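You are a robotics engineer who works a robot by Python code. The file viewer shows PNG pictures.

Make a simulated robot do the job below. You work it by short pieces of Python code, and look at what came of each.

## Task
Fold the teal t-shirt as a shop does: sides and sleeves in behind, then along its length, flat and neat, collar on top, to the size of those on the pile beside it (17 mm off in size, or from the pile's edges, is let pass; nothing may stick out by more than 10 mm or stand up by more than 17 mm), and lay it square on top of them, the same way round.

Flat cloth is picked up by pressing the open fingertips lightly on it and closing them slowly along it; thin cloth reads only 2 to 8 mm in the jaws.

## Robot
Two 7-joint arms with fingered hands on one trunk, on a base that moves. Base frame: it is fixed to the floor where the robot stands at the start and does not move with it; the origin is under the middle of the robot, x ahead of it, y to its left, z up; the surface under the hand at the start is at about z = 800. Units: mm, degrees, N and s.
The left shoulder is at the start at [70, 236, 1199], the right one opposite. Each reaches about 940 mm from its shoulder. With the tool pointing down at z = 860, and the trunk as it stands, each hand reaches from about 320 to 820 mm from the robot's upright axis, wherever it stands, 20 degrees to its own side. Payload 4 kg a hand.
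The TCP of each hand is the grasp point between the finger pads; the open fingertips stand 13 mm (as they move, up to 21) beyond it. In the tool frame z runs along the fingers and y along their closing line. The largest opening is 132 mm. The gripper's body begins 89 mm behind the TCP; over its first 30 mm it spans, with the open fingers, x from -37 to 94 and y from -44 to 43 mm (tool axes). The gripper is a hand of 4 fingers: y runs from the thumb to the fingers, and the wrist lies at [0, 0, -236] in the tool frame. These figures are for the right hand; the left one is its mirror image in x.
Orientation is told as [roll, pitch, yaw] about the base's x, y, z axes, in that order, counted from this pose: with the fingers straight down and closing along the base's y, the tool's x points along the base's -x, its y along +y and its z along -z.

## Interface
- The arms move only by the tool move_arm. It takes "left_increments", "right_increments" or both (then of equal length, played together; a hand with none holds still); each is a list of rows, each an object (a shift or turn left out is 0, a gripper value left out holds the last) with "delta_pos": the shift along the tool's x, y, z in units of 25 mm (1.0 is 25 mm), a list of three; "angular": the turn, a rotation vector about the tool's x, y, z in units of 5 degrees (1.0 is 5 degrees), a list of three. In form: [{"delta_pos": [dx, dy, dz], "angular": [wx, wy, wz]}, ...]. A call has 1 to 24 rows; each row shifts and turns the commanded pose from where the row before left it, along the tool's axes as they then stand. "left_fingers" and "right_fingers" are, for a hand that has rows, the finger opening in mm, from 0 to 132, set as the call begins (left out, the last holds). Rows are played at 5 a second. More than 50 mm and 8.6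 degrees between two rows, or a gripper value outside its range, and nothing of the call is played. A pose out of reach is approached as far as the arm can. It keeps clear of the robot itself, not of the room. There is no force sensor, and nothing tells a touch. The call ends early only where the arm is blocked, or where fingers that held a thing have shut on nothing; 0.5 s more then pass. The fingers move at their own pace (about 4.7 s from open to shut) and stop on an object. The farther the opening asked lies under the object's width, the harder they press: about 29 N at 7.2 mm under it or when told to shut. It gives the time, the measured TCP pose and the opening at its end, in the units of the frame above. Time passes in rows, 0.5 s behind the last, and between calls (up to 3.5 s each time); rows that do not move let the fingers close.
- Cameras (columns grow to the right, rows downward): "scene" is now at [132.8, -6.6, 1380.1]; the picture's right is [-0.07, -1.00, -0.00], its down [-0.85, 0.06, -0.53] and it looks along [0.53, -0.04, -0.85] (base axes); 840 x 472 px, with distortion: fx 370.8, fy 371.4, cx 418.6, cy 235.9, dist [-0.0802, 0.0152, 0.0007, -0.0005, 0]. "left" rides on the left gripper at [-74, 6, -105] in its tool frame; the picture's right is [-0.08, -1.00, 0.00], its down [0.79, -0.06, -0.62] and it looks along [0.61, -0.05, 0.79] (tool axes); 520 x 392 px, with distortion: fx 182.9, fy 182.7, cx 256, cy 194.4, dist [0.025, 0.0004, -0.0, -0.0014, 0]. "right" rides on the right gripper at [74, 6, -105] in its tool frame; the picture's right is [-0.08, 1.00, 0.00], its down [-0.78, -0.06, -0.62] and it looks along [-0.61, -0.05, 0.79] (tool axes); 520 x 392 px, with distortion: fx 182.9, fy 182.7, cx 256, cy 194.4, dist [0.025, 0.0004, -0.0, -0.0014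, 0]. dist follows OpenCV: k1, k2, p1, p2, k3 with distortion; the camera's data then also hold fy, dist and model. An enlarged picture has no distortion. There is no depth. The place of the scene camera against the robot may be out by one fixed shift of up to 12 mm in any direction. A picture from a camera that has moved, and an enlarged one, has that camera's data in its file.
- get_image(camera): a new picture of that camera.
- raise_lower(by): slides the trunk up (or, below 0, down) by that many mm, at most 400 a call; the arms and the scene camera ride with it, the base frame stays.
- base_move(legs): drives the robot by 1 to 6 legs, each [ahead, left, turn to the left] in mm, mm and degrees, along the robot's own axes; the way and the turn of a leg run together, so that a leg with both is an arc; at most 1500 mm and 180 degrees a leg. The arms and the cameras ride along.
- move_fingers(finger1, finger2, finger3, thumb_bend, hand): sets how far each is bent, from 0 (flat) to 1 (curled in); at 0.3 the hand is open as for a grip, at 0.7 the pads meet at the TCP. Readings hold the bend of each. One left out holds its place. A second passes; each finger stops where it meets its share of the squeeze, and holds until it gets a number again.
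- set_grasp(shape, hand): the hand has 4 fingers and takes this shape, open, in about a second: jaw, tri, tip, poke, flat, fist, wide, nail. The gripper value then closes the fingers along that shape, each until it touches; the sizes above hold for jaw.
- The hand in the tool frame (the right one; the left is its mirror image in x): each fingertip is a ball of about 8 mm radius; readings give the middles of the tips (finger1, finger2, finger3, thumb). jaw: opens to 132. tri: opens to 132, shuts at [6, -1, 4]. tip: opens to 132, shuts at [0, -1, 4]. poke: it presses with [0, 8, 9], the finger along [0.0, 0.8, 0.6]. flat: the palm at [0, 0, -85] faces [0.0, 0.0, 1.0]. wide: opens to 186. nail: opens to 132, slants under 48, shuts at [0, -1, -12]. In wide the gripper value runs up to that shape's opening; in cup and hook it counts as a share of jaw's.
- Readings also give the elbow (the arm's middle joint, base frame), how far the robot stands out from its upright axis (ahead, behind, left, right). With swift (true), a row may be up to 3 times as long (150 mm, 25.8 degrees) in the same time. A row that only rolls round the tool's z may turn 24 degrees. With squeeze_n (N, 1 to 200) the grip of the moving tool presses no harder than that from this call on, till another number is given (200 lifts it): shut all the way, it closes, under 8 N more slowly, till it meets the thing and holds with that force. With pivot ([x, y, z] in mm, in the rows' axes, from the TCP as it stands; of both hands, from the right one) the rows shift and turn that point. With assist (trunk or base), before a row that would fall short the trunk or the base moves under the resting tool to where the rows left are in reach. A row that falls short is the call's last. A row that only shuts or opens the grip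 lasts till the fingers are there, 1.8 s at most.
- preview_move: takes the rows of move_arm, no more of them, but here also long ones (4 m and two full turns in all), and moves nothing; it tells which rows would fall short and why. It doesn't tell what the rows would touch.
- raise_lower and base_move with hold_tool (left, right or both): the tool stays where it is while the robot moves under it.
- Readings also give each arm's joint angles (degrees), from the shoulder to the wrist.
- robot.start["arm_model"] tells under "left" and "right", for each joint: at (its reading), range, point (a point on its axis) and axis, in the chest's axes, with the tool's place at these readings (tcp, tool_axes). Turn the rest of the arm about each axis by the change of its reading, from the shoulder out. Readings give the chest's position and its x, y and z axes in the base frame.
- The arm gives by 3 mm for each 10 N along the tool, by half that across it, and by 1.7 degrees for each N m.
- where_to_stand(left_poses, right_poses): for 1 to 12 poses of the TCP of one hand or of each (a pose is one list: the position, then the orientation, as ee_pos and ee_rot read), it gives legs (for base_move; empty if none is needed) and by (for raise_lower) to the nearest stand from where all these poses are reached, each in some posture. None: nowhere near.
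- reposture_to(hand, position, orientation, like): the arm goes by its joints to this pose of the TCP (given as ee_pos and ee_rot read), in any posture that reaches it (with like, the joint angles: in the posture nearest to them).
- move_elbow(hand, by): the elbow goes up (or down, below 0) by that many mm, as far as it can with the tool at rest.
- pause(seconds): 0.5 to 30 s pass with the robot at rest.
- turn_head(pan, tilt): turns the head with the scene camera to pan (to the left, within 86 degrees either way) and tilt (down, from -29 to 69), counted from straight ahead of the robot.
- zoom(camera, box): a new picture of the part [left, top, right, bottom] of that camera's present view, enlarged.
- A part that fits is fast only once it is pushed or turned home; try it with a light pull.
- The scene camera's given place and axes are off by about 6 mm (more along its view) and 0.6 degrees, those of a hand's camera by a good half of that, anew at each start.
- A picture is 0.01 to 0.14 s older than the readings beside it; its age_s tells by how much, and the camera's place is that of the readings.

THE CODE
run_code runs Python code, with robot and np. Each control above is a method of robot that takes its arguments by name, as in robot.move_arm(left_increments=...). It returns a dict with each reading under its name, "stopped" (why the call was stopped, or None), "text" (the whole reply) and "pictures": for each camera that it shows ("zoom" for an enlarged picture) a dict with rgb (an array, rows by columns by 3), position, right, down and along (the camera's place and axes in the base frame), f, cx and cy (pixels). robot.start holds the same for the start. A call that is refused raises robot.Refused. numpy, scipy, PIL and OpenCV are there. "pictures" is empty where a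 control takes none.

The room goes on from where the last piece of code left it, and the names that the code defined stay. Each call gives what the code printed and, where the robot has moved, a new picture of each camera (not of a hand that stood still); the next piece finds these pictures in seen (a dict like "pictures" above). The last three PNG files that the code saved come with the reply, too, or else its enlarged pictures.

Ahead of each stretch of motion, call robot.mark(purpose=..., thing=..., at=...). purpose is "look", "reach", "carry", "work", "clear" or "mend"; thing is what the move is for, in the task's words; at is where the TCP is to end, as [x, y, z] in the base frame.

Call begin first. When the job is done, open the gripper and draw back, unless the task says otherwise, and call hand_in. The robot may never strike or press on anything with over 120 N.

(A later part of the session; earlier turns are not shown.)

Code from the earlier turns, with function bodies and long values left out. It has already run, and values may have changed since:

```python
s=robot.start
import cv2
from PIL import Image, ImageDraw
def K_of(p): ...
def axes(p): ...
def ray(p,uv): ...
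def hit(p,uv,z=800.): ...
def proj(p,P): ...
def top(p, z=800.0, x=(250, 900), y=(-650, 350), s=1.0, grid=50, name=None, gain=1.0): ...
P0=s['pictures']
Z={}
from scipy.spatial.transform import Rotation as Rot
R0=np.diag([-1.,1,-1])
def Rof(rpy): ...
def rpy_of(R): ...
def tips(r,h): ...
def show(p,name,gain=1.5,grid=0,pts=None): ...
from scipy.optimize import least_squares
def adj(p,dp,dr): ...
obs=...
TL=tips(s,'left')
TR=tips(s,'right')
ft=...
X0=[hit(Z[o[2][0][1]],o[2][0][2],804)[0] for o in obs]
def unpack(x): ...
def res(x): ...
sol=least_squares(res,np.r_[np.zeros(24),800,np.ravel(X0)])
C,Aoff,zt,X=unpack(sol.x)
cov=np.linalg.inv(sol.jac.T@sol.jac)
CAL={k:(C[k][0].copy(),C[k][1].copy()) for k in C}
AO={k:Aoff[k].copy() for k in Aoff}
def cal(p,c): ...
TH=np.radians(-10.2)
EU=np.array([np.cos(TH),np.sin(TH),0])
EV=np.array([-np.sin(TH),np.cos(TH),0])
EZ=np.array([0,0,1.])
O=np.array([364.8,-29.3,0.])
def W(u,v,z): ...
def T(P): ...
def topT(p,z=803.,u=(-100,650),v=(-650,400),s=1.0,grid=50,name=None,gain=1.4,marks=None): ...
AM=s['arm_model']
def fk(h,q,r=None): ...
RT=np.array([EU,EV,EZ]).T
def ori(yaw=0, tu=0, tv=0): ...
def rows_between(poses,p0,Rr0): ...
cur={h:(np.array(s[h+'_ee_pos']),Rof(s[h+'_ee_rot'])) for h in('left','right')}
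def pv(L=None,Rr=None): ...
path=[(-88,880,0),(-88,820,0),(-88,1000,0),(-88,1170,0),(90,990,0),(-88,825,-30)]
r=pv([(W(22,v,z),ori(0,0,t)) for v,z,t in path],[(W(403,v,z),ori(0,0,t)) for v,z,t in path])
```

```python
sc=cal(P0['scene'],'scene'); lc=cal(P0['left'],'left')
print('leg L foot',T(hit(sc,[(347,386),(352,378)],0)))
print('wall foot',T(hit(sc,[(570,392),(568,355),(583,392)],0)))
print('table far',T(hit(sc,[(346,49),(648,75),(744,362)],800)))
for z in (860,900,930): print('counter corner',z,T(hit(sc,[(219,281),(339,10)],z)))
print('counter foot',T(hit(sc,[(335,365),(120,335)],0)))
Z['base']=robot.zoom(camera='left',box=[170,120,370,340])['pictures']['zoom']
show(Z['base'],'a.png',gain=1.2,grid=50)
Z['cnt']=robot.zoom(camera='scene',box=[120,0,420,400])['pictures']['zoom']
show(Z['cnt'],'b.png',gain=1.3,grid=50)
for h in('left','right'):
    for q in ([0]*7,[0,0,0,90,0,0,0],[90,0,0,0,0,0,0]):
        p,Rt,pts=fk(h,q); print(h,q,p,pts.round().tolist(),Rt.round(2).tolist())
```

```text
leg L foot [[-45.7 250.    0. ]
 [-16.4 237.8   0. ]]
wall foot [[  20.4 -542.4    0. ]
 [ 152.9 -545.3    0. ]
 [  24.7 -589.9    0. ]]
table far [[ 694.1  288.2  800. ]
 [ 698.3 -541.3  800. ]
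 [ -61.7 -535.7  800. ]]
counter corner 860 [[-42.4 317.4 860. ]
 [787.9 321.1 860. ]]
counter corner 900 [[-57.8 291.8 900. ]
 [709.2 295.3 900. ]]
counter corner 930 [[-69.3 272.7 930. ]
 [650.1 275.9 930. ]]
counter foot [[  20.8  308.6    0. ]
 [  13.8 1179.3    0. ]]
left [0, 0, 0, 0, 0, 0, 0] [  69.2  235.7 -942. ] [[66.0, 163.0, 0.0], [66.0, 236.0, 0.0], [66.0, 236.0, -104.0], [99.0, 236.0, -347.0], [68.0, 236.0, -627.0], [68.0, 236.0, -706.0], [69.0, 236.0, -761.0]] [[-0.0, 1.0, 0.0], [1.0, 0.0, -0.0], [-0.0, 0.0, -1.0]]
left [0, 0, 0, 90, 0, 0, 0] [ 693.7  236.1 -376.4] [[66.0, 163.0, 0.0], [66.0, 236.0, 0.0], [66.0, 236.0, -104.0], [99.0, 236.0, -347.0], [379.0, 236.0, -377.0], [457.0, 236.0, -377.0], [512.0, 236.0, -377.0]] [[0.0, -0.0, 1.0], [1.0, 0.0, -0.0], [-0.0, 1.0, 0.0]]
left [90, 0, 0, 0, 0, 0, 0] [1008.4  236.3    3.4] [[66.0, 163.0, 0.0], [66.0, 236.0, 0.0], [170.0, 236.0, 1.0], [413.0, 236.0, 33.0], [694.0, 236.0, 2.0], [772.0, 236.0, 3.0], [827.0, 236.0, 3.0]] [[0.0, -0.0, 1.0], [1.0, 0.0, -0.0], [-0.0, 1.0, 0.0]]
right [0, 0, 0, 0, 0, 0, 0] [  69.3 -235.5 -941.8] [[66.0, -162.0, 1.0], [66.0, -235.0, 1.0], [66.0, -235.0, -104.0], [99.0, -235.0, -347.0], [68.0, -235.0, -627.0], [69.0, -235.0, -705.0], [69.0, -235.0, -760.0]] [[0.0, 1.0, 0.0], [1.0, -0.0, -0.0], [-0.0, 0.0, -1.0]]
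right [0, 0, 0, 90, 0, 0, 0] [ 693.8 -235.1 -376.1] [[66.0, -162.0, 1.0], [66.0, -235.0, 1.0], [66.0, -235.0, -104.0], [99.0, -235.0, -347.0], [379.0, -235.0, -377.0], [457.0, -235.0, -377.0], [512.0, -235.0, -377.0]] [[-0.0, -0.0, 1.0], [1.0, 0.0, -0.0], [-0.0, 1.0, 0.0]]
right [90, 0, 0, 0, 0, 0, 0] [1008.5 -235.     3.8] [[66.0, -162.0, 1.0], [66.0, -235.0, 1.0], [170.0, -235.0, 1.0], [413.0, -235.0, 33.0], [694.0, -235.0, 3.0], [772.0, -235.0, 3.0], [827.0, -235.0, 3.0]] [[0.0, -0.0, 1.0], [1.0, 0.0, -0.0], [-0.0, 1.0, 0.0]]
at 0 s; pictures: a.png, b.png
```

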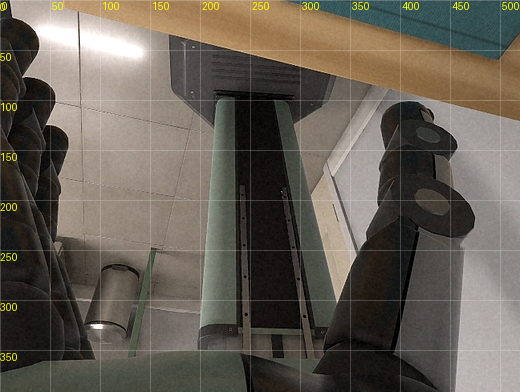

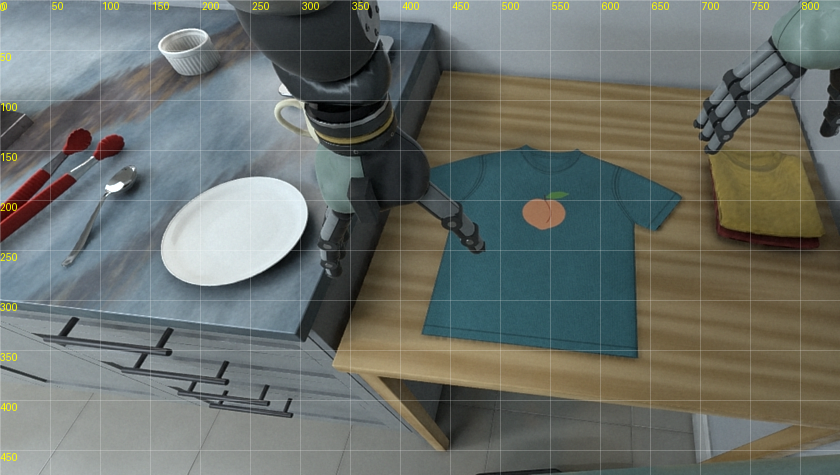

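```python
bz=cal(Z['base'],'left')
for z in (200,260,320): print(z,hit(bz,[(170,62),(173,92),(213,128),(300,128),(330,98),(335,75)],z)[:,:2].round().tolist())
# fast FK with Jacobian
MOD={}
for h in('left','right'):
    m=AM[h]; ax=np.array(m['axis']);ax/=np.linalg.norm(ax,axis=1)[:,None]
    Rt=np.array(m['tool_axes']).T;u_,_,v_=np.linalg.svd(Rt)
    MOD[h]=(np.array(m['at']),np.array(m['point']),ax,np.array(m['tcp']),u_@v_,np.array(m['range']))
def rodr(a,t):
    Kx=np.array([[0,-a[2],a[1]],[a[2],0,-a[0]],[-a[1],a[0],0]]);return np.eye(3)+np.sin(t)*Kx+(1-np.cos(t))*Kx@Kx
def fkj(h,q):
    at,P,A,tcp,Rt,_=MOD[h];Rc=np.eye(3);tc=np.zeros(3);pts=np.zeros((7,3));axs=np.zeros((7,3))
    for i in range(7):
        pts[i]=Rc@P[i]+tc;axs[i]=Rc@A[i]
        Rj=rodr(A[i],np.radians(q[i]-at[i]));tc=Rc@(P[i]-Rj@P[i])+tc;Rc=Rc@Rj
    p=Rc@tcp+tc
    J=np.r_[np.cross(axs,p-pts).T/300,axs.T]
    return p,Rc@Rt,pts,J
def ik(h,p,R,q0,it=60):
    q=np.array(q0,float);rg=MOD[h][5]
    for _ in range(it):
        pp,RR,pts,J=fkj(h,q)
        e=np.r_[(p-pp)/300,Rot.from_matrix(R@RR.T).as_rotvec()]
        if np.linalg.norm(e)<1e-3: return q,pts,True
        free=np.ones(7)
        for k in range(3):
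            Jf=J*free;dq=np.degrees(Jf.T@np.linalg.solve(Jf@Jf.T+1e-3*np.eye(6),e))
            bad=((q<=rg[:,0]+1)&(dq<0))|((q>=rg[:,1]-1)&(dq>0))
            if not bad.any(): break
            free[bad]=0
        dq*=min(1,20/max(abs(dq).max(),1e-9))
        q=np.clip(q+dq,rg[:,0]+1,rg[:,1]-1)
    return q,pts,False
def stand(u,v,phi,zc=1198.5):
    A=RT@Rot.from_euler('z',phi,degrees=True).as_matrix(); return W(u,v,zc),A
rng=np.random.default_rng(0)
def allik(h,st,P,R,n=40):
    c,A=st;out=[];rg=MOD[h][5]
    for _ in range(n):
        q,pts,ok=ik(h,A.T@(P-c),A.T@R,rng.uniform(rg[:,0],rg[:,1]))
        if ok: out.append((q,T(pts@A.T+c)))
    return sorted(out,key=lambda a:a[0][0])
for st in [(-361,-35,10.2,1198),(-361,-35,10.2,1000),(-330,-35,25,1198),(-330,-35,25,1050)]:
    print(st)
    for q,pts in allik('right',stand(*st),W(403,-88,820),ori())[::2]: print('  ',q.round(),pts[3].round())
```

```text
200 [[-3.0, 264.0], [-111.0, 259.0], [-250.0, 122.0], [-225.0, -188.0], [-93.0, -262.0], [-7.0, -255.0]]
260 [[27.0, 254.0], [-73.0, 249.0], [-203.0, 121.0], [-181.0, -169.0], [-57.0, -238.0], [23.0, -232.0]]
320 [[58.0, 244.0], [-35.0, 239.0], [-157.0, 120.0], [-136.0, -150.0], [-20.0, -214.0], [54.0, -209.0]]
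(-361, -35, 10.2, 1198)
   [ 60.  -4.  -3.  34.   4. -95. -79.] [  54. -174. 1056.]
   [ 69.   0.  -2.  17. -38. -86. -42.] [  77. -196. 1107.]
   [  74.   -8.    4.    9.   39.  -81. -112.] [  71. -147. 1134.]
(-361, -35, 10.2, 1000)
   [  80.   -5.  -18.   28.   45. -114. -115.] [  79. -157.  972.]
   [  80.   -5.  -18.   27.   45. -114. -115.] [  79. -157.  973.]
   [  85.   -7.  -16.   17.   52. -110. -122.] [  77. -144. 1001.]
(-330, -35, 25, 1198)
   [  39.    9.    7.   73.    7. -112.  -82.] [  69. -169.  951.]
   [  39.   11.    1.   72.   20. -113.  -91.] [  74. -177.  954.]
   [  40.   13.   -4.   70.   33. -114. -100.] [  81. -184.  959.]
   [ 84.  35. -92.  52. -83.  -0.  42.] [ 175. -251. 1169.]
   [ 85.  35. -94.  53. -82.   1.  43.] [ 176. -251. 1172.]
   [ 86. -11.  97.  53.  82.   2. 163.] [ 128.  -41. 1173.]
   [ 88. -11. 101.  54.  80.   5. 161.] [ 128.  -41. 1182.]
   [ 99.  -8. 126.  62.  62.  24. 148.] [ 133.  -53. 1235.]
   [107.  -2. 146.  68.  42.  34. 133.] [ 138.  -79. 1277.]
(-330, -35, 25, 1050)
   [108. -10. 112.  60.  83.  24. 157.] [ 118.  -49. 1146.]
   [ 111.   33. -121.   60.  -83.   25.   49.] [ 163. -248. 1147.]
   [ 121.   28. -145.   68.  -63.   40.   61.] [ 147. -233. 1194.]
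   [ 122.   28. -146.   68.  -62.   40.   62.] [ 146. -232. 1196.]
   [123.  -3. 145.  73.  47.  46. 134.] [ 105.  -91. 1221.]
   [124.  -3. 146.  73.  45.  47. 133.] [ 105.  -92. 1222.]
at 0 s; pictures: none, as the robot has not moved
```

```python
def pvtxt(r): return ' | '.join(f'{k}: {str(v)[:170]}' for k,v in r.items() if 'short' in k) or r['text'][:100]
for x,y,yaw in [(300,-200,-25),(330,-150,-25),(290,-200,-40),(350,-130,-40),(400,-70,-40),(300,-100,-25),(260,-100,-40),(340,-200,-25),(380,-240,-25)]:
    Rr=Rof([0,0,yaw])
    r=robot.preview_move(left_increments=rows_between([(np.array([x,y,z]),Rr) for z in(900,820,700,1000)],*cur['left']))
    print(x,y,yaw,pvtxt(r))
print(robot.where_to_stand(left_poses=[list(W(22,-88,820))+list(rpy_of(ori())),list(W(22,88,990))+list(rpy_of(ori()))],right_poses=[list(W(403,-88,820))+list(rpy_of(ori())),list(W(403,88,990))+list(rpy_of(ori()))])['text'])
```

```text
300 -200 -25 left hand would fall short: row 1, 3 (row 1: the arm would meet the robot's body; short by 23.0 mm and 2.0 degrees; another posture of the arm reaches the last pose; with assist the robot looks for 
330 -150 -25 every row is in reach
left fingertips at the last pose, as now bent (base frame): [[381.0, -92.0, 99
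290 -200 -40 left hand would fall short: row 3, 4 (row 3: the arm would meet the robot's body; short by 56.0 mm and 0.0 degrees; another posture of the arm reaches the last pose; with assist the robot looks for 
350 -130 -40 every row is in reach
left fingertips at the last pose, as now bent (base frame): [[414.0, -87.0, 99
400 -70 -40 every row is in reach
left fingertips at the last pose, as now bent (base frame): [[464.0, -27.0, 99
300 -100 -25 every row is in reach
left fingertips at the last pose, as now bent (base frame): [[351.0, -42.0, 99
260 -100 -40 every row is in reach
left fingertips at the last pose, as now bent (base frame): [[324.0, -57.0, 99
340 -200 -25 left hand would fall short: row 3 (row 3: the arm would meet the robot's body; short by 9.0 mm and 0.0 degrees; another posture of the arm reaches the last pose; with assist the robot looks for a pl
380 -240 -25 left hand would fall short: row 1, 2, 3, 4 (row 1: joint 2, 5 at its end (1 is at the shoulder); short by 24.0 mm and 2.0 degrees; no clear posture reaches the last pose from here; it does with the 
legs: [[150.0, -75.0, 0.0], [0.0, 0.0, 15.0]]
by: 100.0
at 0 s; pictures: scene
```

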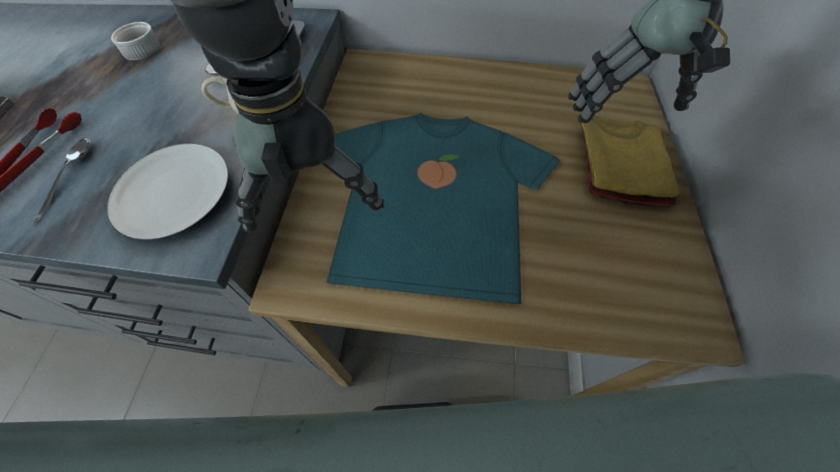

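```python
import re
def short(r,h):
    v=r.get(h+' hand would fall short')
    if not v: return []
    return [int(a) for a in re.findall(r'\d+',v.split('(')[0])]
zs=(1150,1000,820,700,580)
Rr=Rof([0,0,-30])
for x in (420,360,300,260,220):
    line=f'x={x}: '
    for y in (100,0,-60,-120,-180,-240):
        r=robot.preview_move(left_increments=rows_between([(np.array([x,y,z]),Rr) for z in zs[1:2]+zs],*cur['left']))
        sh=short(r,'left')
        line+=f' y={y}:'+''.join('x' if i+2 in sh else '.' for i in range(5))
    print(line)
```

```text
x=420:  y=100:..... y=0:..... y=-60:..... y=-120:..... y=-180:x...x y=-240:xxxxx
x=360:  y=100:..... y=0:..... y=-60:..... y=-120:..... y=-180:....x y=-240:xxxxx
x=300:  y=100:.xxxx y=0:..... y=-60:..... y=-120:..... y=-180:....x y=-240:xxxxx
x=260:  y=100:xxxxx y=0:..... y=-60:..... y=-120:..... y=-180:....x y=-240:xxxxx
x=220:  y=100:xxxxx y=0:x.... y=-60:x.... y=-120:..x.. y=-180:xxxxx y=-240:xxxxx
at 0 s; pictures: scene
```

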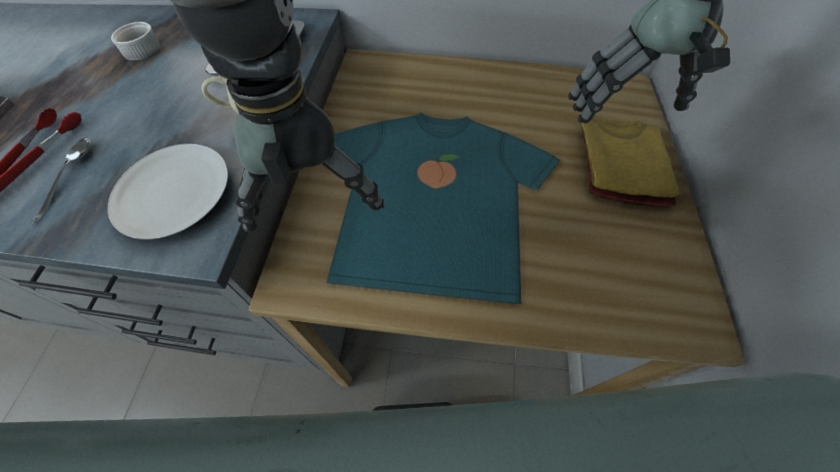

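```python
LOG=[]
last=s
def sync(r,hands=('left','right')):
    for h in hands: cur[h]=(np.array(r[h+'_ee_pos'],float),Rof(r[h+'_ee_rot']))
def rep(r):
    global last
    last=r; LOG.append(r)
    if r.get('stopped'): print('STOPPED',r['stopped'])
    b=r['robot x, y, heading']; print('t',r['clock'],'base T',T([b[0],b[1],0])[:2],round(b[2]+10.2,1),'chest z',r['chest position'][2],'out',r['stands out'])
    for h in('left','right'):
        if h+'_ee_pos' not in r: continue
        P=np.array(r[h+'_ee_pos']);R=Rof(r[h+'_ee_rot'])
        print(f' {h}: T',T(P),'err',T(P)-T(cur[h][0]),'rot',rpy_of(RT.T@R),'w',r[h+'_grip_width'],'elb',T(r[h+'_elbow']).round(),'q',np.round(r[h+'_joint angles']))
def leg_to(u,v,phi,r=None):
    r=r or last; b=r['robot x, y, heading']; d=(W(u,v,0)-np.array([b[0],b[1],0]))[:2]
    th=np.radians(phi-10.2-b[2]); a=np.radians(b[2])+th/2
    k=np.sinc(th/2/np.pi)
    return [float((d[0]*np.cos(a)+d[1]*np.sin(a))/k),float((-d[0]*np.sin(a)+d[1]*np.cos(a))/k),float(np.degrees(th))]
st1=stand(-400,70,30,1348.5)
goal=W(285,0,1020); Rg=ori(0,-15,0)
q,pts,ok=ik('right',st1[1].T@(goal-st1[0]),st1[1].T@Rg,[40,10,0,80,0,-105,-70]); print(q,ok,T(pts@st1[1].T+st1[0])[3])
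like=q
leg=leg_to(-400,70,30); print(leg)
robot.mark(purpose='reach',thing='teal t-shirt',at=[float(a) for a in W(403,-91,820)])
r=robot.raise_lower(by=150); sync(r); rep(r)
r=robot.base_move(legs=[leg]); sync(r); rep(r)
print(r['text'])
```

```text
[  20.6    9.4   14.2  106.9    0.  -114.   -76.2] False [ -63.3  -81.5 1040.8]
[-0.5224684434713734, 112.65768956121205, 19.7]
t 2.4 base T [-360.9  -35.1] 10.3 chest z 1348.3 out [570.0, 290.0, 450.0, 540.0]
 left: T [   5.9  137.5 1173.1] err [0. 0. 0.] rot [ 0.5  0.6 10.3] w 131.9 elb [-120.  393. 1549.] q [ 131.   29. -109.  128.  -70.   30.  -82.]
 right: T [ 200.9 -265.7 1215.2] err [0. 0. 0.] rot [-0.4  0.2 10.4] w 131.9 elb [ -40. -436. 1557.] q [-36. 138.  42. 102. -76.  35.  48.]
t 4.4 base T [-401.9   70.3] 30.0 chest z 1348.5 out [570.0, 290.0, 460.0, 540.0]
 left: T [-114.5  358.1 1173.7] err [0. 0. 0.] rot [ 0.4  0.5 30.1] w 131.9 elb [-318.  555. 1550.] q [ 131.   29. -109.  128.  -70.   30.  -82.]
 right: T [ 205.3   45.2 1216.3] err [0. 0. 0.] rot [-0.5  0.1 30.2] w 131.9 elb [  38. -198. 1558.] q [-36. 138.  42. 102. -76.  35.  48.]
clock: 4.4
left_ee_pos: [315.5, 343.4, 1173.7]
left_ee_rot: [0.4, 0.5, 19.9]
left_grip_width: 131.9
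left_shape: jaw
left_bend: [0.3, 0.3, 0.3, 0.3]
left_fingertips: [[-22.6, 73.3, 4.4], [0.1, 73.9, 5.0], [22.8, 73.6, 5.3], [-0.4, -76.0, 4.7]]
left_joint angles: [131.1, 29.3, -108.8, 127.9, -70.1, 29.7, -82.1]
left_elbow: [150.0, 573.1, 1550.0]
right_ee_pos: [574.9, -21.2, 1216.3]
right_ee_rot: [-0.5, 0.1, 20.0]
right_grip_width: 131.9
right_shape: jaw
right_bend: [0.3, 0.3, 0.3, 0.3]
right_fingertips: [[23.3, 74.3, 5.3], [-0.1, 73.9, 4.6], [-22.9, 74.2, 5.2], [-0.5, -74.5, 3.8]]
right_joint angles: [-35.5, 138.3, 41.5, 102.5, -75.9, 35.0, 47.9]
right_elbow: [367.1, -230.9, 1558.1]
trunk travel left (down, up): [-828.0, 112.0]
robot x, y, heading: [-18.3, 111.1, 19.8]
stands out: [570.0, 290.0, 460.0, 540.0]
chest position: [-15.6, 111.3, 1348.5]
chest axes: [[0.9408, 0.3388, -0.0031], [-0.3388, 0.9408, -0.0005], [0.0027, 0.0015, 1.0]]
head pan, tilt: [-4.2, 57.8]
at 4 s; pictures: scene, right, left
```

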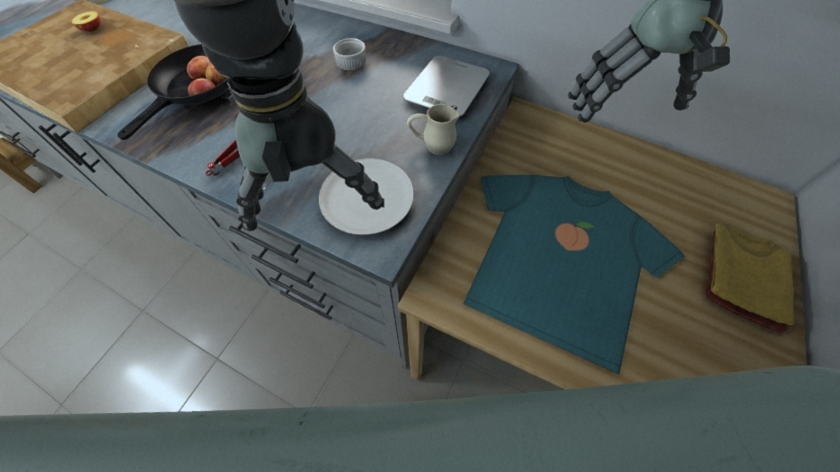

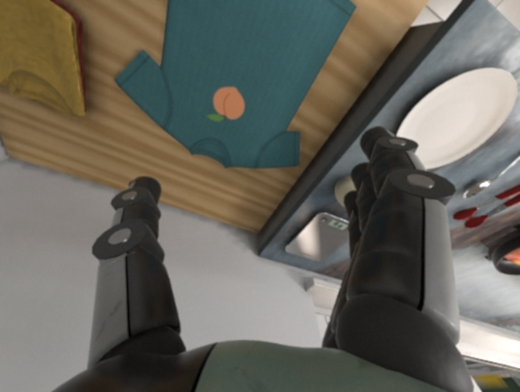

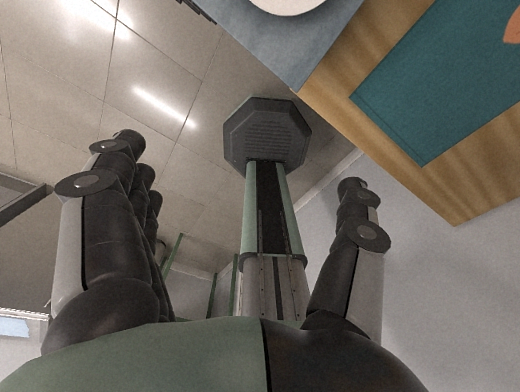

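```python
P1=dict(seen); S1=last
Z['s1_shirt']=robot.zoom(camera='scene',box=[450,160,700,380])['pictures']['zoom']
Z['s1_pile']=robot.zoom(camera='scene',box=[670,210,830,340])['pictures']['zoom']
Z['r1_shirt']=robot.zoom(camera='right',box=[100,0,370,190])['pictures']['zoom']
Z['r1_pile']=robot.zoom(camera='right',box=[0,0,130,130])['pictures']['zoom']
Z['l1_hem']=robot.zoom(camera='left',box=[280,50,520,240])['pictures']['zoom']
topT(cal(Z['s1_shirt'],'scene'),u=(-80,500),v=(-320,320),s=1.3,name='a.png')
topT(cal(Z['r1_shirt'],'right'),u=(-80,500),v=(-320,320),s=1.3,name='b.png')
topT(cal(Z['l1_hem'],'left'),u=(-80,500),v=(-320,320),s=1.3,name='c.png',gain=1)
def st_of(r): return np.array(r['chest position']),np.array(r['chest axes']).T
c,A=st_of(last)
goal=W(330,30,1000); Rg=ori(0,-20,0)
q,pts,ok=ik('right',A.T@(goal-c),A.T@Rg,[40,10,0,80,0,-105,-70]); print(q,ok,T(pts@A.T+c)[3]); like=q
q0=np.array(last['right_joint angles'])
for t in np.linspace(0,1,9):
    p,Rt,pts=fk('right',q0+(like-q0)*t,last); print(round(t,2),T(p),T(pts[3]),T(pts[5]))
```

```text
[  23.4   11.1    9.1   98.8    1.4 -104.8  -73. ] True [ -46.8  -80.1 1049.5]
0.0 [ 201.5   43.5 1217.9] [  37.  -196.8 1558.1] [ 200.7   45.5 1454.3]
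0.12 [ 303.6    7.1 1243.9] [  18.5 -285.5 1516. ] [ 228.8  -48.7 1461.1]
0.25 [ 387.9  -48.2 1272.7] [  -3.9 -350.6 1447.9] [ 243.  -129.8 1440.8]
0.38 [ 446.5 -119.2 1285. ] [ -24.1 -384.4 1361.7] [ 249.7 -186.1 1397.8]
0.5 [ 475.8 -188.1 1262.3] [ -37.9 -382.6 1268.3] [ 254.  -209.2 1341.2]
0.62 [ 477.2 -225.9 1199.6] [ -44.2 -345.3 1180. ] [ 258.2 -195.5 1283.2]
0.75 [ 453.7 -205.2 1112.3] [ -44.6 -276.7 1108.6] [ 261.7 -146.  1237. ]
0.88 [ 405.8 -114.9 1033.6] [ -43.5 -184.7 1063.4] [ 260.7  -67.2 1214. ]
1.0 [ 329.9   30.  1000. ] [ -46.8  -80.1 1049.5] [ 249.1   30.  1222.1]
at 4 s; pictures: a.png, b.png, c.png
```

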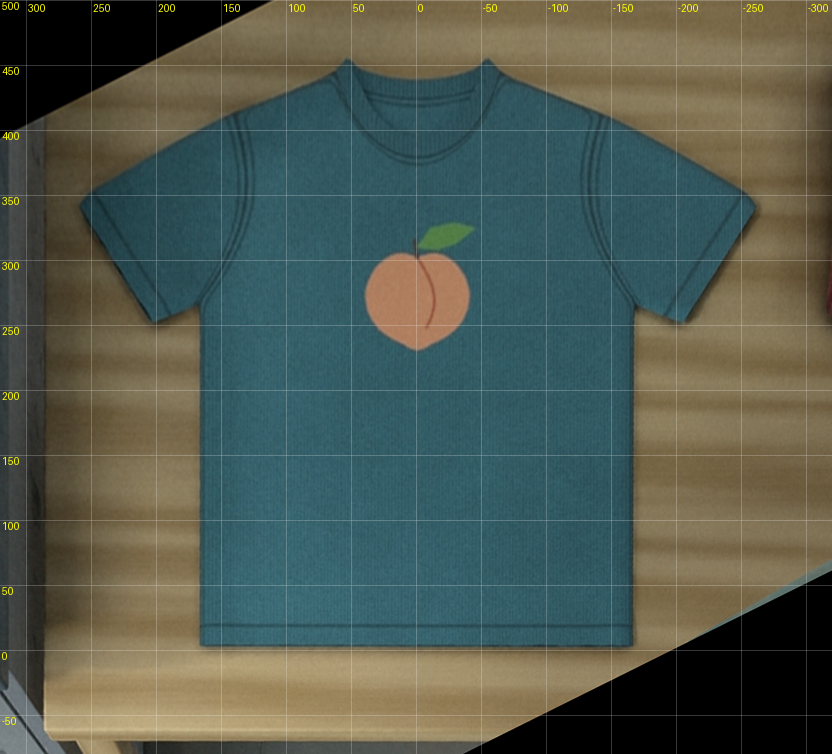

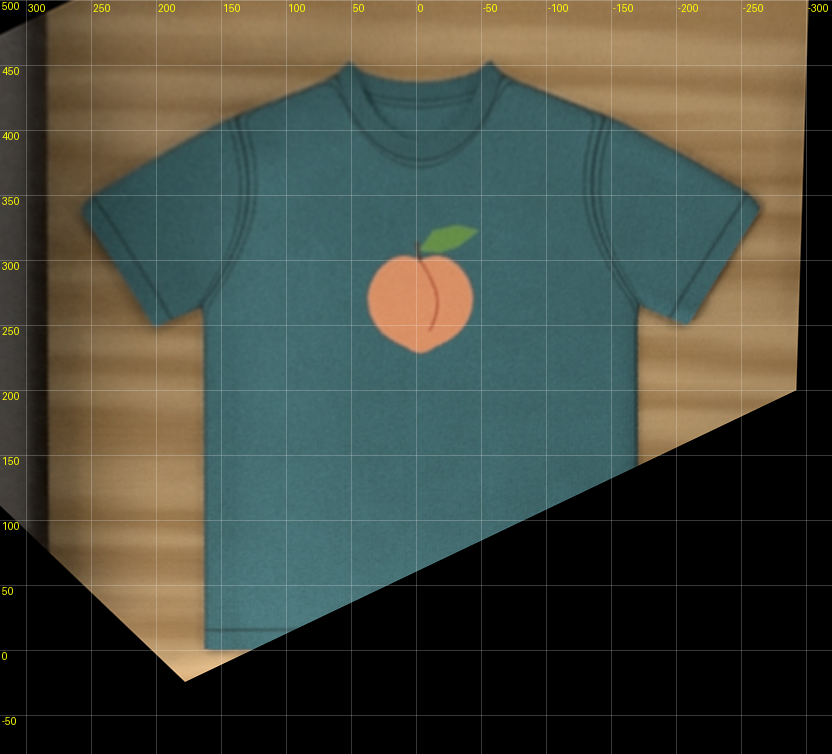

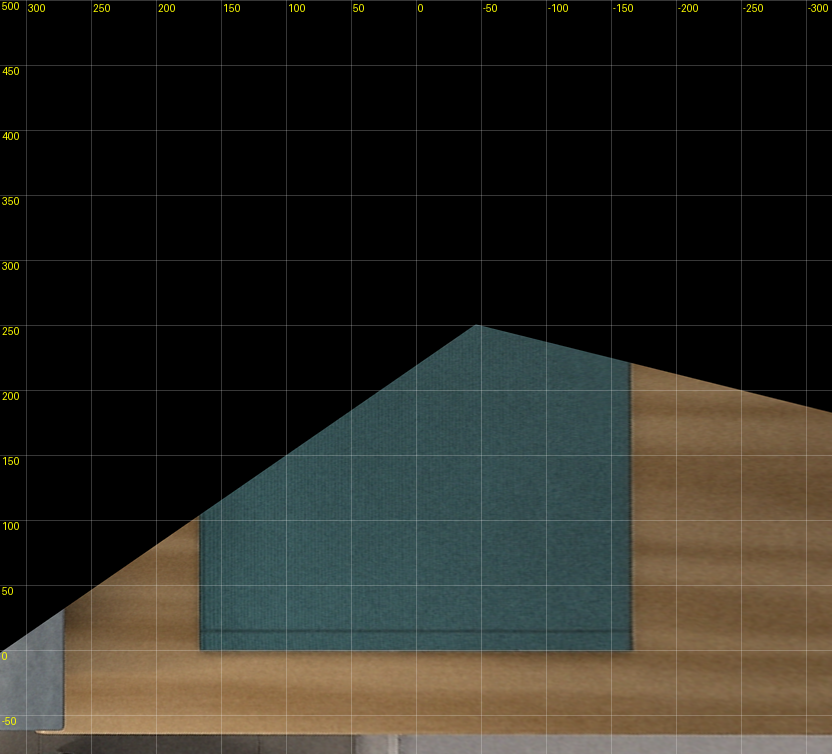

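```python
robot.mark(purpose='reach',thing='teal t-shirt',at=[float(a) for a in W(403,-91,820)])
try:
    r=robot.reposture_to(hand='right',position=[float(a) for a in goal],orientation=[float(a) for a in rpy_of(Rg)],like=[float(a) for a in like])
    sync(r,['right']); rep(r)
except robot.Refused as e: print('refused',e)
```

```text
t 10.6 base T [-401.8   70.3] 30.0 chest z 1348.2 out [680.0, 290.0, 450.0, 480.0]
 left: T [-113.8  356.7 1173.8] err [ 0.8 -1.4  0.1] rot [ 0.5  0.5 30.1] w 131.9 elb [-318.  555. 1550.] q [ 131.   29. -109.  128.  -70.   30.  -82.]
 right: T [ 329.6   29.8 1000. ] err [0. 0. 0.] rot [ -0.1 -19.9   0.2] w 131.9 elb [ -49.  -79. 1048.] q [  23.   10.   10.  100.   -2. -105.  -71.]
at 11 s; pictures: scene, right
```

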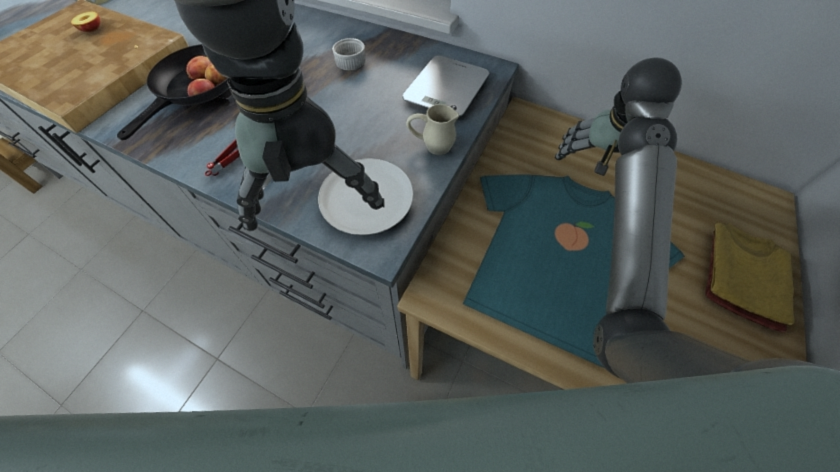

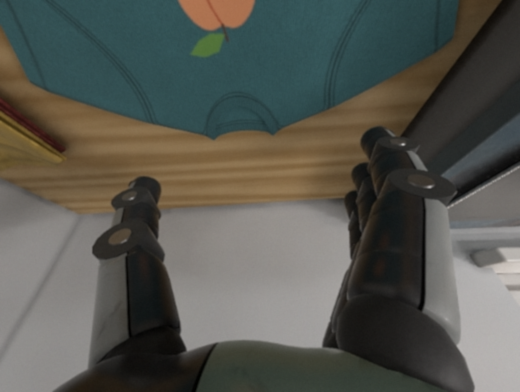

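```python
leg=leg_to(-290,-125,25); print(leg)
robot.mark(purpose='reach',thing='teal t-shirt',at=[float(a) for a in W(403,-91,820)])
r=robot.base_move(legs=[leg]); sync(r); rep(r)
path=[(-91,880,0,0),(-91,820,0,0),(-91,1000,0,-10),(-91,1175,0,-25),(0,1080,0,-15),(91,985,0,-5),(0,900,-10,0),(-91,825,-20,0)]
r=pv([(W(22,v,z),ori(0,0,t)) for v,z,t,tu in path],[(W(403,v,z),ori(0,tu,t)) for v,z,t,tu in path])
print(pvtxt(r))
```

```text
[9.002829514613742, -224.88812566750622, -5.0]
t 12.8 base T [-294.  -124.3] 24.9 chest z 1348.5 out [680.0, 290.0, 450.0, 480.0]
 left: T [  22.1  136.6 1174. ] err [0. 0. 0.] rot [ 0.6  0.5 25.1] w 131.9 elb [-166.  352. 1550.] q [ 131.   29. -109.  128.  -70.   30.  -82.]
 right: T [ 435.3 -227.7  999.5] err [0. 0. 0.] rot [  0.  -19.8  -4.8] w 131.9 elb [  49. -302. 1048.] q [  23.   10.   10.  100.   -2. -105.  -71.]
left hand would fall short: row 8 (row 8: the arm would meet the other arm; short by 56.0 mm and 4.0 degrees; another posture of the arm reaches the last pose; with assist the robot looks for a plac | right hand would fall short: row 4, 5 (row 4: joint 6 at its end (1 is at the shoulder); short by 135.0 mm and 11.0 degrees; another posture of the arm reaches the last pose; with assist the robot lo
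at 13 s; pictures: scene, right, left
```

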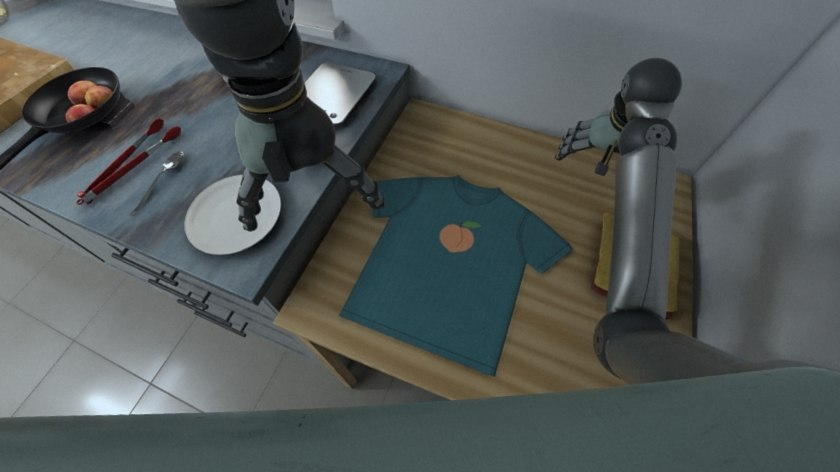

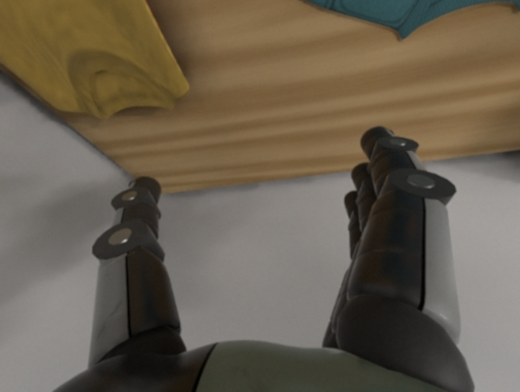

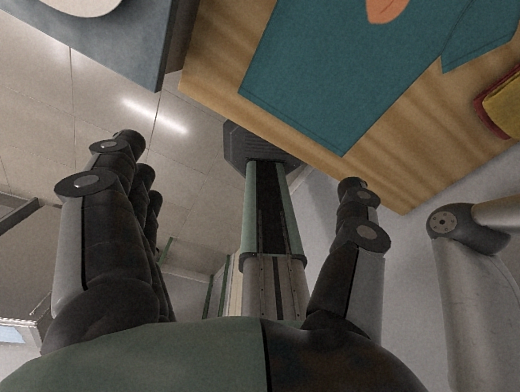

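```python
P2=dict(seen); S2=last
Z['r2_pile']=robot.zoom(camera='right',box=[0,0,220,150])['pictures']['zoom']
c,A=st_of(last)
for dz in (0,110):
    print('trunk',dz)
    for v,z,tv in [(-91,820,0),(-91,1000,0),(-60,1175,0),(-30,1175,0),(50,1080,0),(150,985,0),(60,900,-15),(-30,825,-25)]:
        ok_t=[]
        for tu in (0,-10,-20,-30,-40):
            q,pts,ok=ik('right',A.T@(W(403,v,z-dz)-c),A.T@ori(0,tu,tv),[40,10,0,70,0,-100,-70])
            if ok: ok_t.append((tu,int(q[3]),int(q[5]),T(pts@A.T+c)[3].round().tolist()))
        print(v,z,ok_t[:3])
path=[(-91,880,0,0),(-91,820,0,0),(-80,1000,0,-15),(-30,1175,0,-35),(50,1080,0,-25),(150,985,0,-20),(60,900,-10,-10),(-30,825,-20,0),(-30,825,-30,0)]
r=pv([(W(22,v,z),ori(0,0,t)) for v,z,t,tu in path],[(W(403,v,z),ori(0,tu,t)) for v,z,t,tu in path])
print(pvtxt(r))
```

```text
trunk 0
-91 820 [(0, 59, -92, [70.0, -227.0, 1073.0]), (-10, 70, -86, [40.0, -251.0, 1048.0]), (-20, 78, -79, [18.0, -283.0, 1033.0])]
-91 1000 [(-10, 88, -112, [76.0, -240.0, 1074.0]), (-20, 96, -105, [58.0, -270.0, 1056.0]), (-30, 103, -97, [49.0, -312.0, 1047.0])]
-60 1175 [(-40, 110, -112, [121.0, -284.0, 1106.0])]
-30 1175 [(-40, 106, -112, [129.0, -269.0, 1116.0])]
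50 1080 [(-10, 71, -113, [115.0, -155.0, 1150.0]), (-20, 80, -109, [111.0, -184.0, 1128.0]), (-30, 88, -104, [113.0, -216.0, 1114.0])]
150 985 [(-10, 40, -91, [105.0, -101.0, 1194.0]), (-20, 53, -90, [97.0, -125.0, 1155.0]), (-30, 61, -87, [98.0, -152.0, 1134.0])]
60 900 [(0, 56, -91, [75.0, -149.0, 1114.0]), (-10, 67, -86, [45.0, -165.0, 1082.0]), (-20, 76, -79, [24.0, -192.0, 1057.0])]
-30 825 [(0, 61, -86, [48.0, -174.0, 1079.0]), (-10, 71, -79, [7.0, -172.0, 1058.0]), (-20, 78, -70, [-31.0, -177.0, 1041.0])]
trunk 110
-91 820 [(0, 27, -68, [104.0, -213.0, 1106.0]), (-10, 47, -67, [54.0, -236.0, 1060.0]), (-20, 56, -60, [24.0, -263.0, 1038.0])]
-91 1000 [(0, 69, -103, [74.0, -227.0, 1076.0]), (-10, 79, -97, [47.0, -250.0, 1052.0]), (-20, 87, -90, [28.0, -284.0, 1037.0])]
-60 1175 [(-20, 96, -113, [90.0, -244.0, 1083.0]), (-30, 103, -106, [82.0, -282.0, 1071.0]), (-40, 108, -99, [87.0, -330.0, 1074.0])]
-30 1175 [(-20, 92, -112, [95.0, -230.0, 1092.0]), (-30, 99, -105, [92.0, -267.0, 1080.0]), (-40, 104, -99, [100.0, -313.0, 1084.0])]
50 1080 [(0, 54, -104, [109.0, -149.0, 1149.0]), (-10, 66, -101, [92.0, -171.0, 1116.0]), (-20, 75, -96, [84.0, -201.0, 1093.0])]
150 985 [(-20, 35, -73, [84.0, -113.0, 1153.0]), (-30, 45, -71, [77.0, -139.0, 1123.0]), (-40, 49, -68, [78.0, -157.0, 1112.0])]
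60 900 [(0, 31, -70, [98.0, -156.0, 1131.0]), (-10, 49, -68, [51.0, -168.0, 1085.0]), (-20, 58, -61, [21.0, -189.0, 1057.0])]
-30 825 [(0, 28, -63, [97.0, -208.0, 1102.0]), (-10, 46, -59, [38.0, -197.0, 1063.0]), (-20, 55, -51, [-3.0, -203.0, 1040.0])]
left hand would fall short: row 8, 9 (row 8: the arm would meet the other arm; short by 24.0 mm and 2.0 degrees; the last pose is in reach with the trunk moved by 50.0 mm; with assist the robot look
at 13 s; pictures: scene, 072_zoom.png
```

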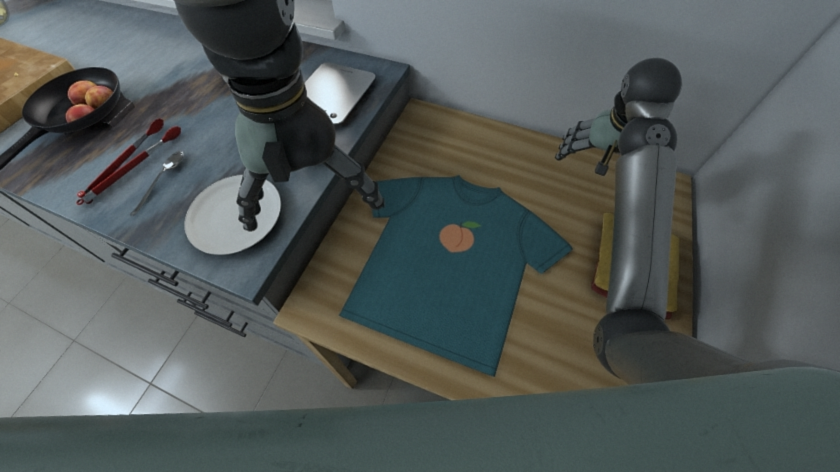

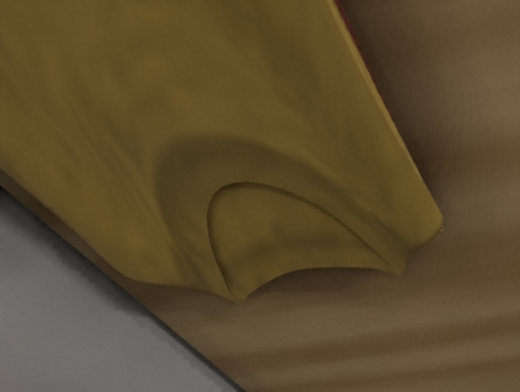

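```python
from scipy.interpolate import PchipInterpolator, CubicSpline
from scipy.spatial.transform import RotationSpline, Slerp
def ease(n,a=0.25):
    t=np.linspace(0,1,2001); v=np.clip(np.minimum(t,1-t)/a,0,1); v=np.sin(v*np.pi/2)
    sP=np.cumsum(v); sP/=sP[-1]; return np.interp(np.arange(1,n+1)/n,t,sP)
def traj(h,wps,n,knots=None,eased=True,start=None):
    st=start or cur[h]
    P=np.array([st[0]]+[w[0] for w in wps]); Rs=Rot.from_matrix([st[1]]+[w[1] for w in wps])
    if knots is None:
        d=np.linalg.norm(np.diff(P,axis=0),axis=1)+3*np.degrees((Rs[:-1].inv()*Rs[1:]).magnitude())+1e-6
        knots=np.r_[0,np.cumsum(d)]/d.sum()
    knots=np.array(knots,float); knots=knots/knots[-1]
    tt=np.clip(ease(n) if eased else np.arange(1,n+1)/n,0,1)
    f=PchipInterpolator(knots,T(P)); sl=Slerp(knots,Rs)
    return [(W(*f(t)),sl(t).as_matrix()) for t in tt]
def play(L=None,Rr=None,lf=None,rf=None,check=True,quiet=False,**kw):
    a={}
    if L: a['left_increments']=rows_between(L,*cur['left'])
    if Rr: a['right_increments']=rows_between(Rr,*cur['right'])
    if check:
        p=robot.preview_move(**a)
        if any('short' in k for k in p):
            print('NOT PLAYED',p['text'][:700]); return None
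    if lf is not None: a['left_fingers']=lf
    if rf is not None: a['right_fingers']=rf
    r=robot.move_arm(**a,**kw)
    if L: cur['left']=L[-1]
    if Rr: cur['right']=Rr[-1]
    if not quiet: rep(r)
    else:
        globals()['last']=r; LOG.append(r)
    return r
def mark(purpose,thing,P): robot.mark(purpose=purpose,thing=thing,at=[round(float(a),1) for a in P])
mark('reach','teal t-shirt',W(403,-91,822))
L=traj('left',[(W(22,-70,930),ori()),(W(22,-91,850),ori())],16,knots=[0,.75,1])
Rr=traj('right',[(W(405,-100,900),ori()),(W(403,-91,850),ori())],16,knots=[0,.7,1])
r=play(L,Rr,lf=46,rf=46)
if r:
    for h in('left','right'): print(r[h+'_fingertips'],r[h+'_bend'],T(tips(r,h)))
```

```text
t 16.9 base T [-294.1 -124.3] 24.9 chest z 1348.4 out [700.0, 290.0, 300.0, 330.0]
 left: T [ 20.4 -90.8 851.6] err [-1.6  0.2  1.6] rot [-0.2  0.1  0. ] w 46.6 elb [  12.  164. 1288.] q [  82.  -13. -118.  100.  -65.  -12.  -93.]
 right: T [403.4 -90.3 850. ] err [0.4 0.7 0. ] rot [-0.2 -0.2  0. ] w 45.8 elb [  67. -228. 1071.] q [ 32.   2.   2.  66.  -1. -98. -66.]
[[-23.1, 30.9, 4.6], [-0.3, 30.7, 4.9], [23.3, 31.3, 5.0], [-0.1, -31.9, 2.9]] [0.56, 0.56, 0.56, 0.56] [[  43.5  -59.9  846.9]
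 [  20.7  -60.1  846.6]
 [  -2.9  -59.5  846.5]
 [  20.5 -122.7  848.8]]
[[22.9, 30.9, 5.2], [-0.4, 31.0, 5.2], [-22.9, 30.7, 5.3], [-0.1, -32.1, 3.6]] [0.56, 0.56, 0.56, 0.56] [[ 380.5  -59.4  844.6]
 [ 403.8  -59.3  844.7]
 [ 426.3  -59.6  844.7]
 [ 403.5 -122.4  846.5]]
at 17 s; pictures: scene, right, left
```

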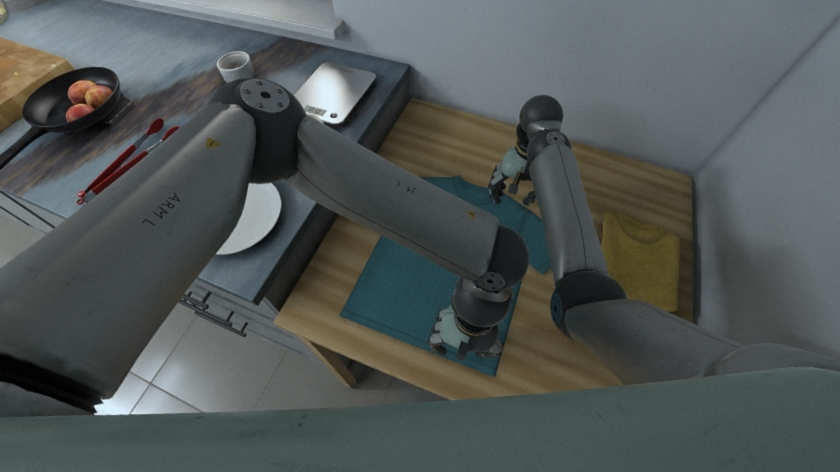

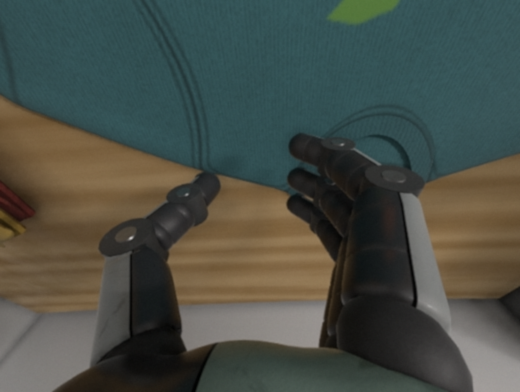

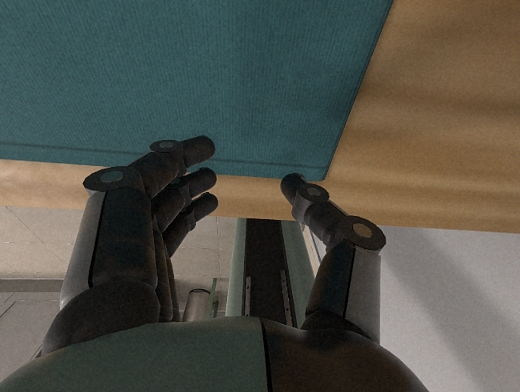

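```python
P3=dict(seen); S3=last
for h,uu,nm in(('right',(300,480),'a.png'),('left',(-80,100),'b.png')):
    pc=cal(P3[h],h)
    topT(pc,u=uu,v=(-230,30),s=3.2,grid=20,name=nm,gain=1.3,marks=[t[:2] for t in T(tips(last,h))])
ims=[]
for h in('right','left'):
    z=robot.zoom(camera=h,box=[160,110,350,250])['pictures']['zoom']
    I=Image.fromarray(np.clip(z['rgb']*1.6,0,255).astype(np.uint8));d=ImageDraw.Draw(I)
    Tp=tips(last,h)
    for col,pp in(((255,0,0),z),((255,255,0),adj(z,*CAL[h]))):
        for P,(u,v) in zip(Tp,proj(pp,Tp)):
            rr=8*z['f']/((P-z['position'])@z['along']); d.ellipse([u-rr,v-rr,u+rr,v+rr],outline=col)
    ims.append(np.array(I))
Image.fromarray(np.hstack(ims)).save('c.png')
```

```text
at 17 s; pictures: a.png, b.png, c.png
```

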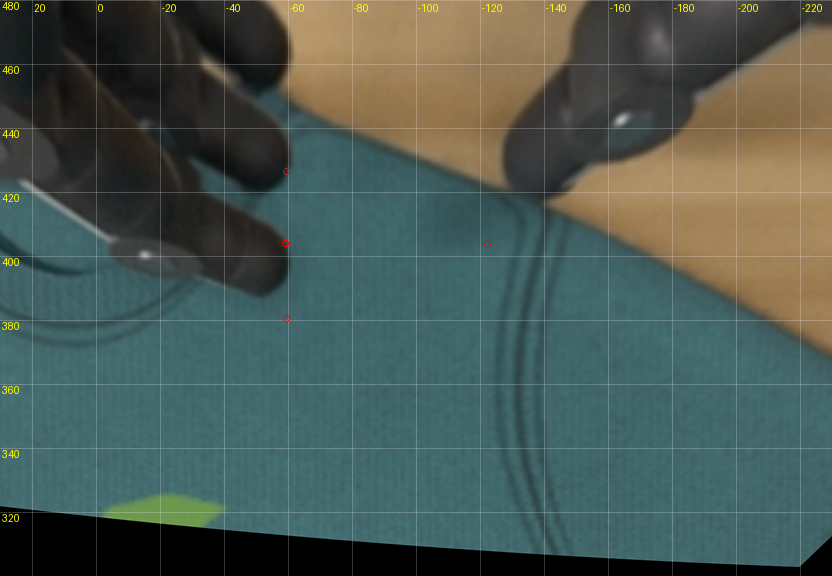

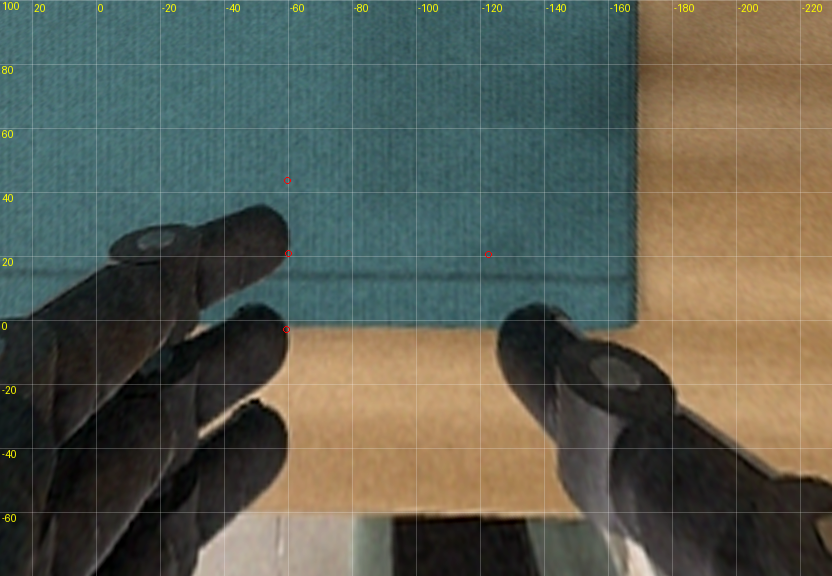

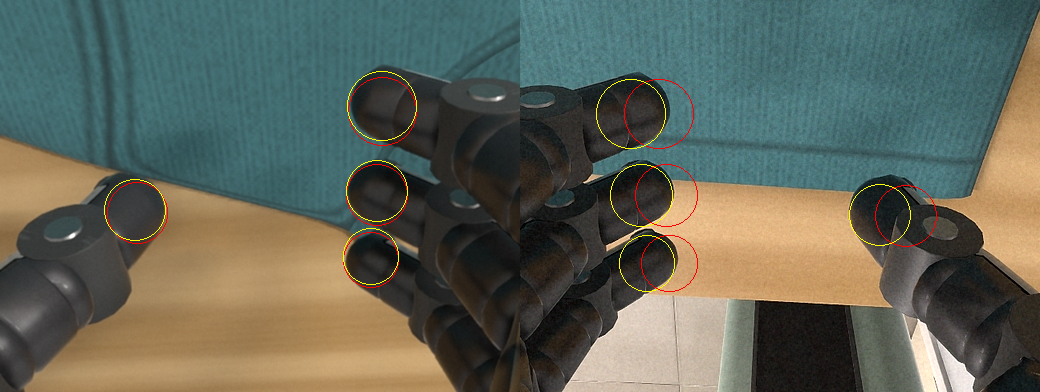

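```python
def st(r,hands=('left','right')):
    for h in hands:
        P=np.array(r[h+'_ee_pos']); tp=T(tips(r,h))
        print(f'  {h} cmd z {cur[h][0][2]:.1f} err {T(P)-T(cur[h][0])} tipz {tp[:,2]-8} rel {np.array(r[h+"_fingertips"])[:,1:].ravel()} bend {r[h+"_bend"]} w {r[h+"_grip_width"]} rot',rpy_of(RT.T@Rof(r[h+'_ee_rot'])))
Rl=ori(0,0,-1.6)
mark('reach','teal t-shirt',W(403,-91,816))
r=play(traj('left',[(W(22,-92,820),Rl)],5),traj('right',[(W(403,-91,820),Rl)],5),quiet=True); st(r)
r=play(traj('left',[(W(22,-92,817),Rl)],1),traj('right',[(W(403,-91,817),Rl)],1),quiet=True,check=False); st(r)
```

```text
left cmd z 820.0 err [-2.  -0.   1.2] tipz [809.5 809.2 809.1 809.4] rel [ 30.9   4.6  30.7   4.9  31.3   5.  -31.9   2.9] bend [0.56, 0.56, 0.56, 0.56] w 46.6 rot [ 1.7  0.  -0. ]
  right cmd z 820.0 err [0.4 0.9 0.8] tipz [808.5 808.4 808.2 808.4] rel [ 30.9   5.2  31.    5.2  30.7   5.3 -32.1   3.6] bend [0.56, 0.56, 0.56, 0.56] w 45.7 rot [1.5 0.2 0.1]
  left cmd z 817.0 err [-2.5  0.4  1.3] tipz [806.7 806.3 806.2 806.5] rel [ 30.9   4.6  30.7   4.9  31.3   5.  -31.9   2.9] bend [0.56, 0.56, 0.56, 0.56] w 46.6 rot [ 1.7 -0.1 -0.1]
  right cmd z 817.0 err [0.2 1.  3.1] tipz [807.6 807.6 807.5 807.8] rel [ 30.9   5.2  31.    5.2  30.7   5.3 -32.1   3.6] bend [0.56, 0.56, 0.56, 0.56] w 46.1 rot [1.3 0.  0.1]
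at 19 s; pictures: scene, right, left
```

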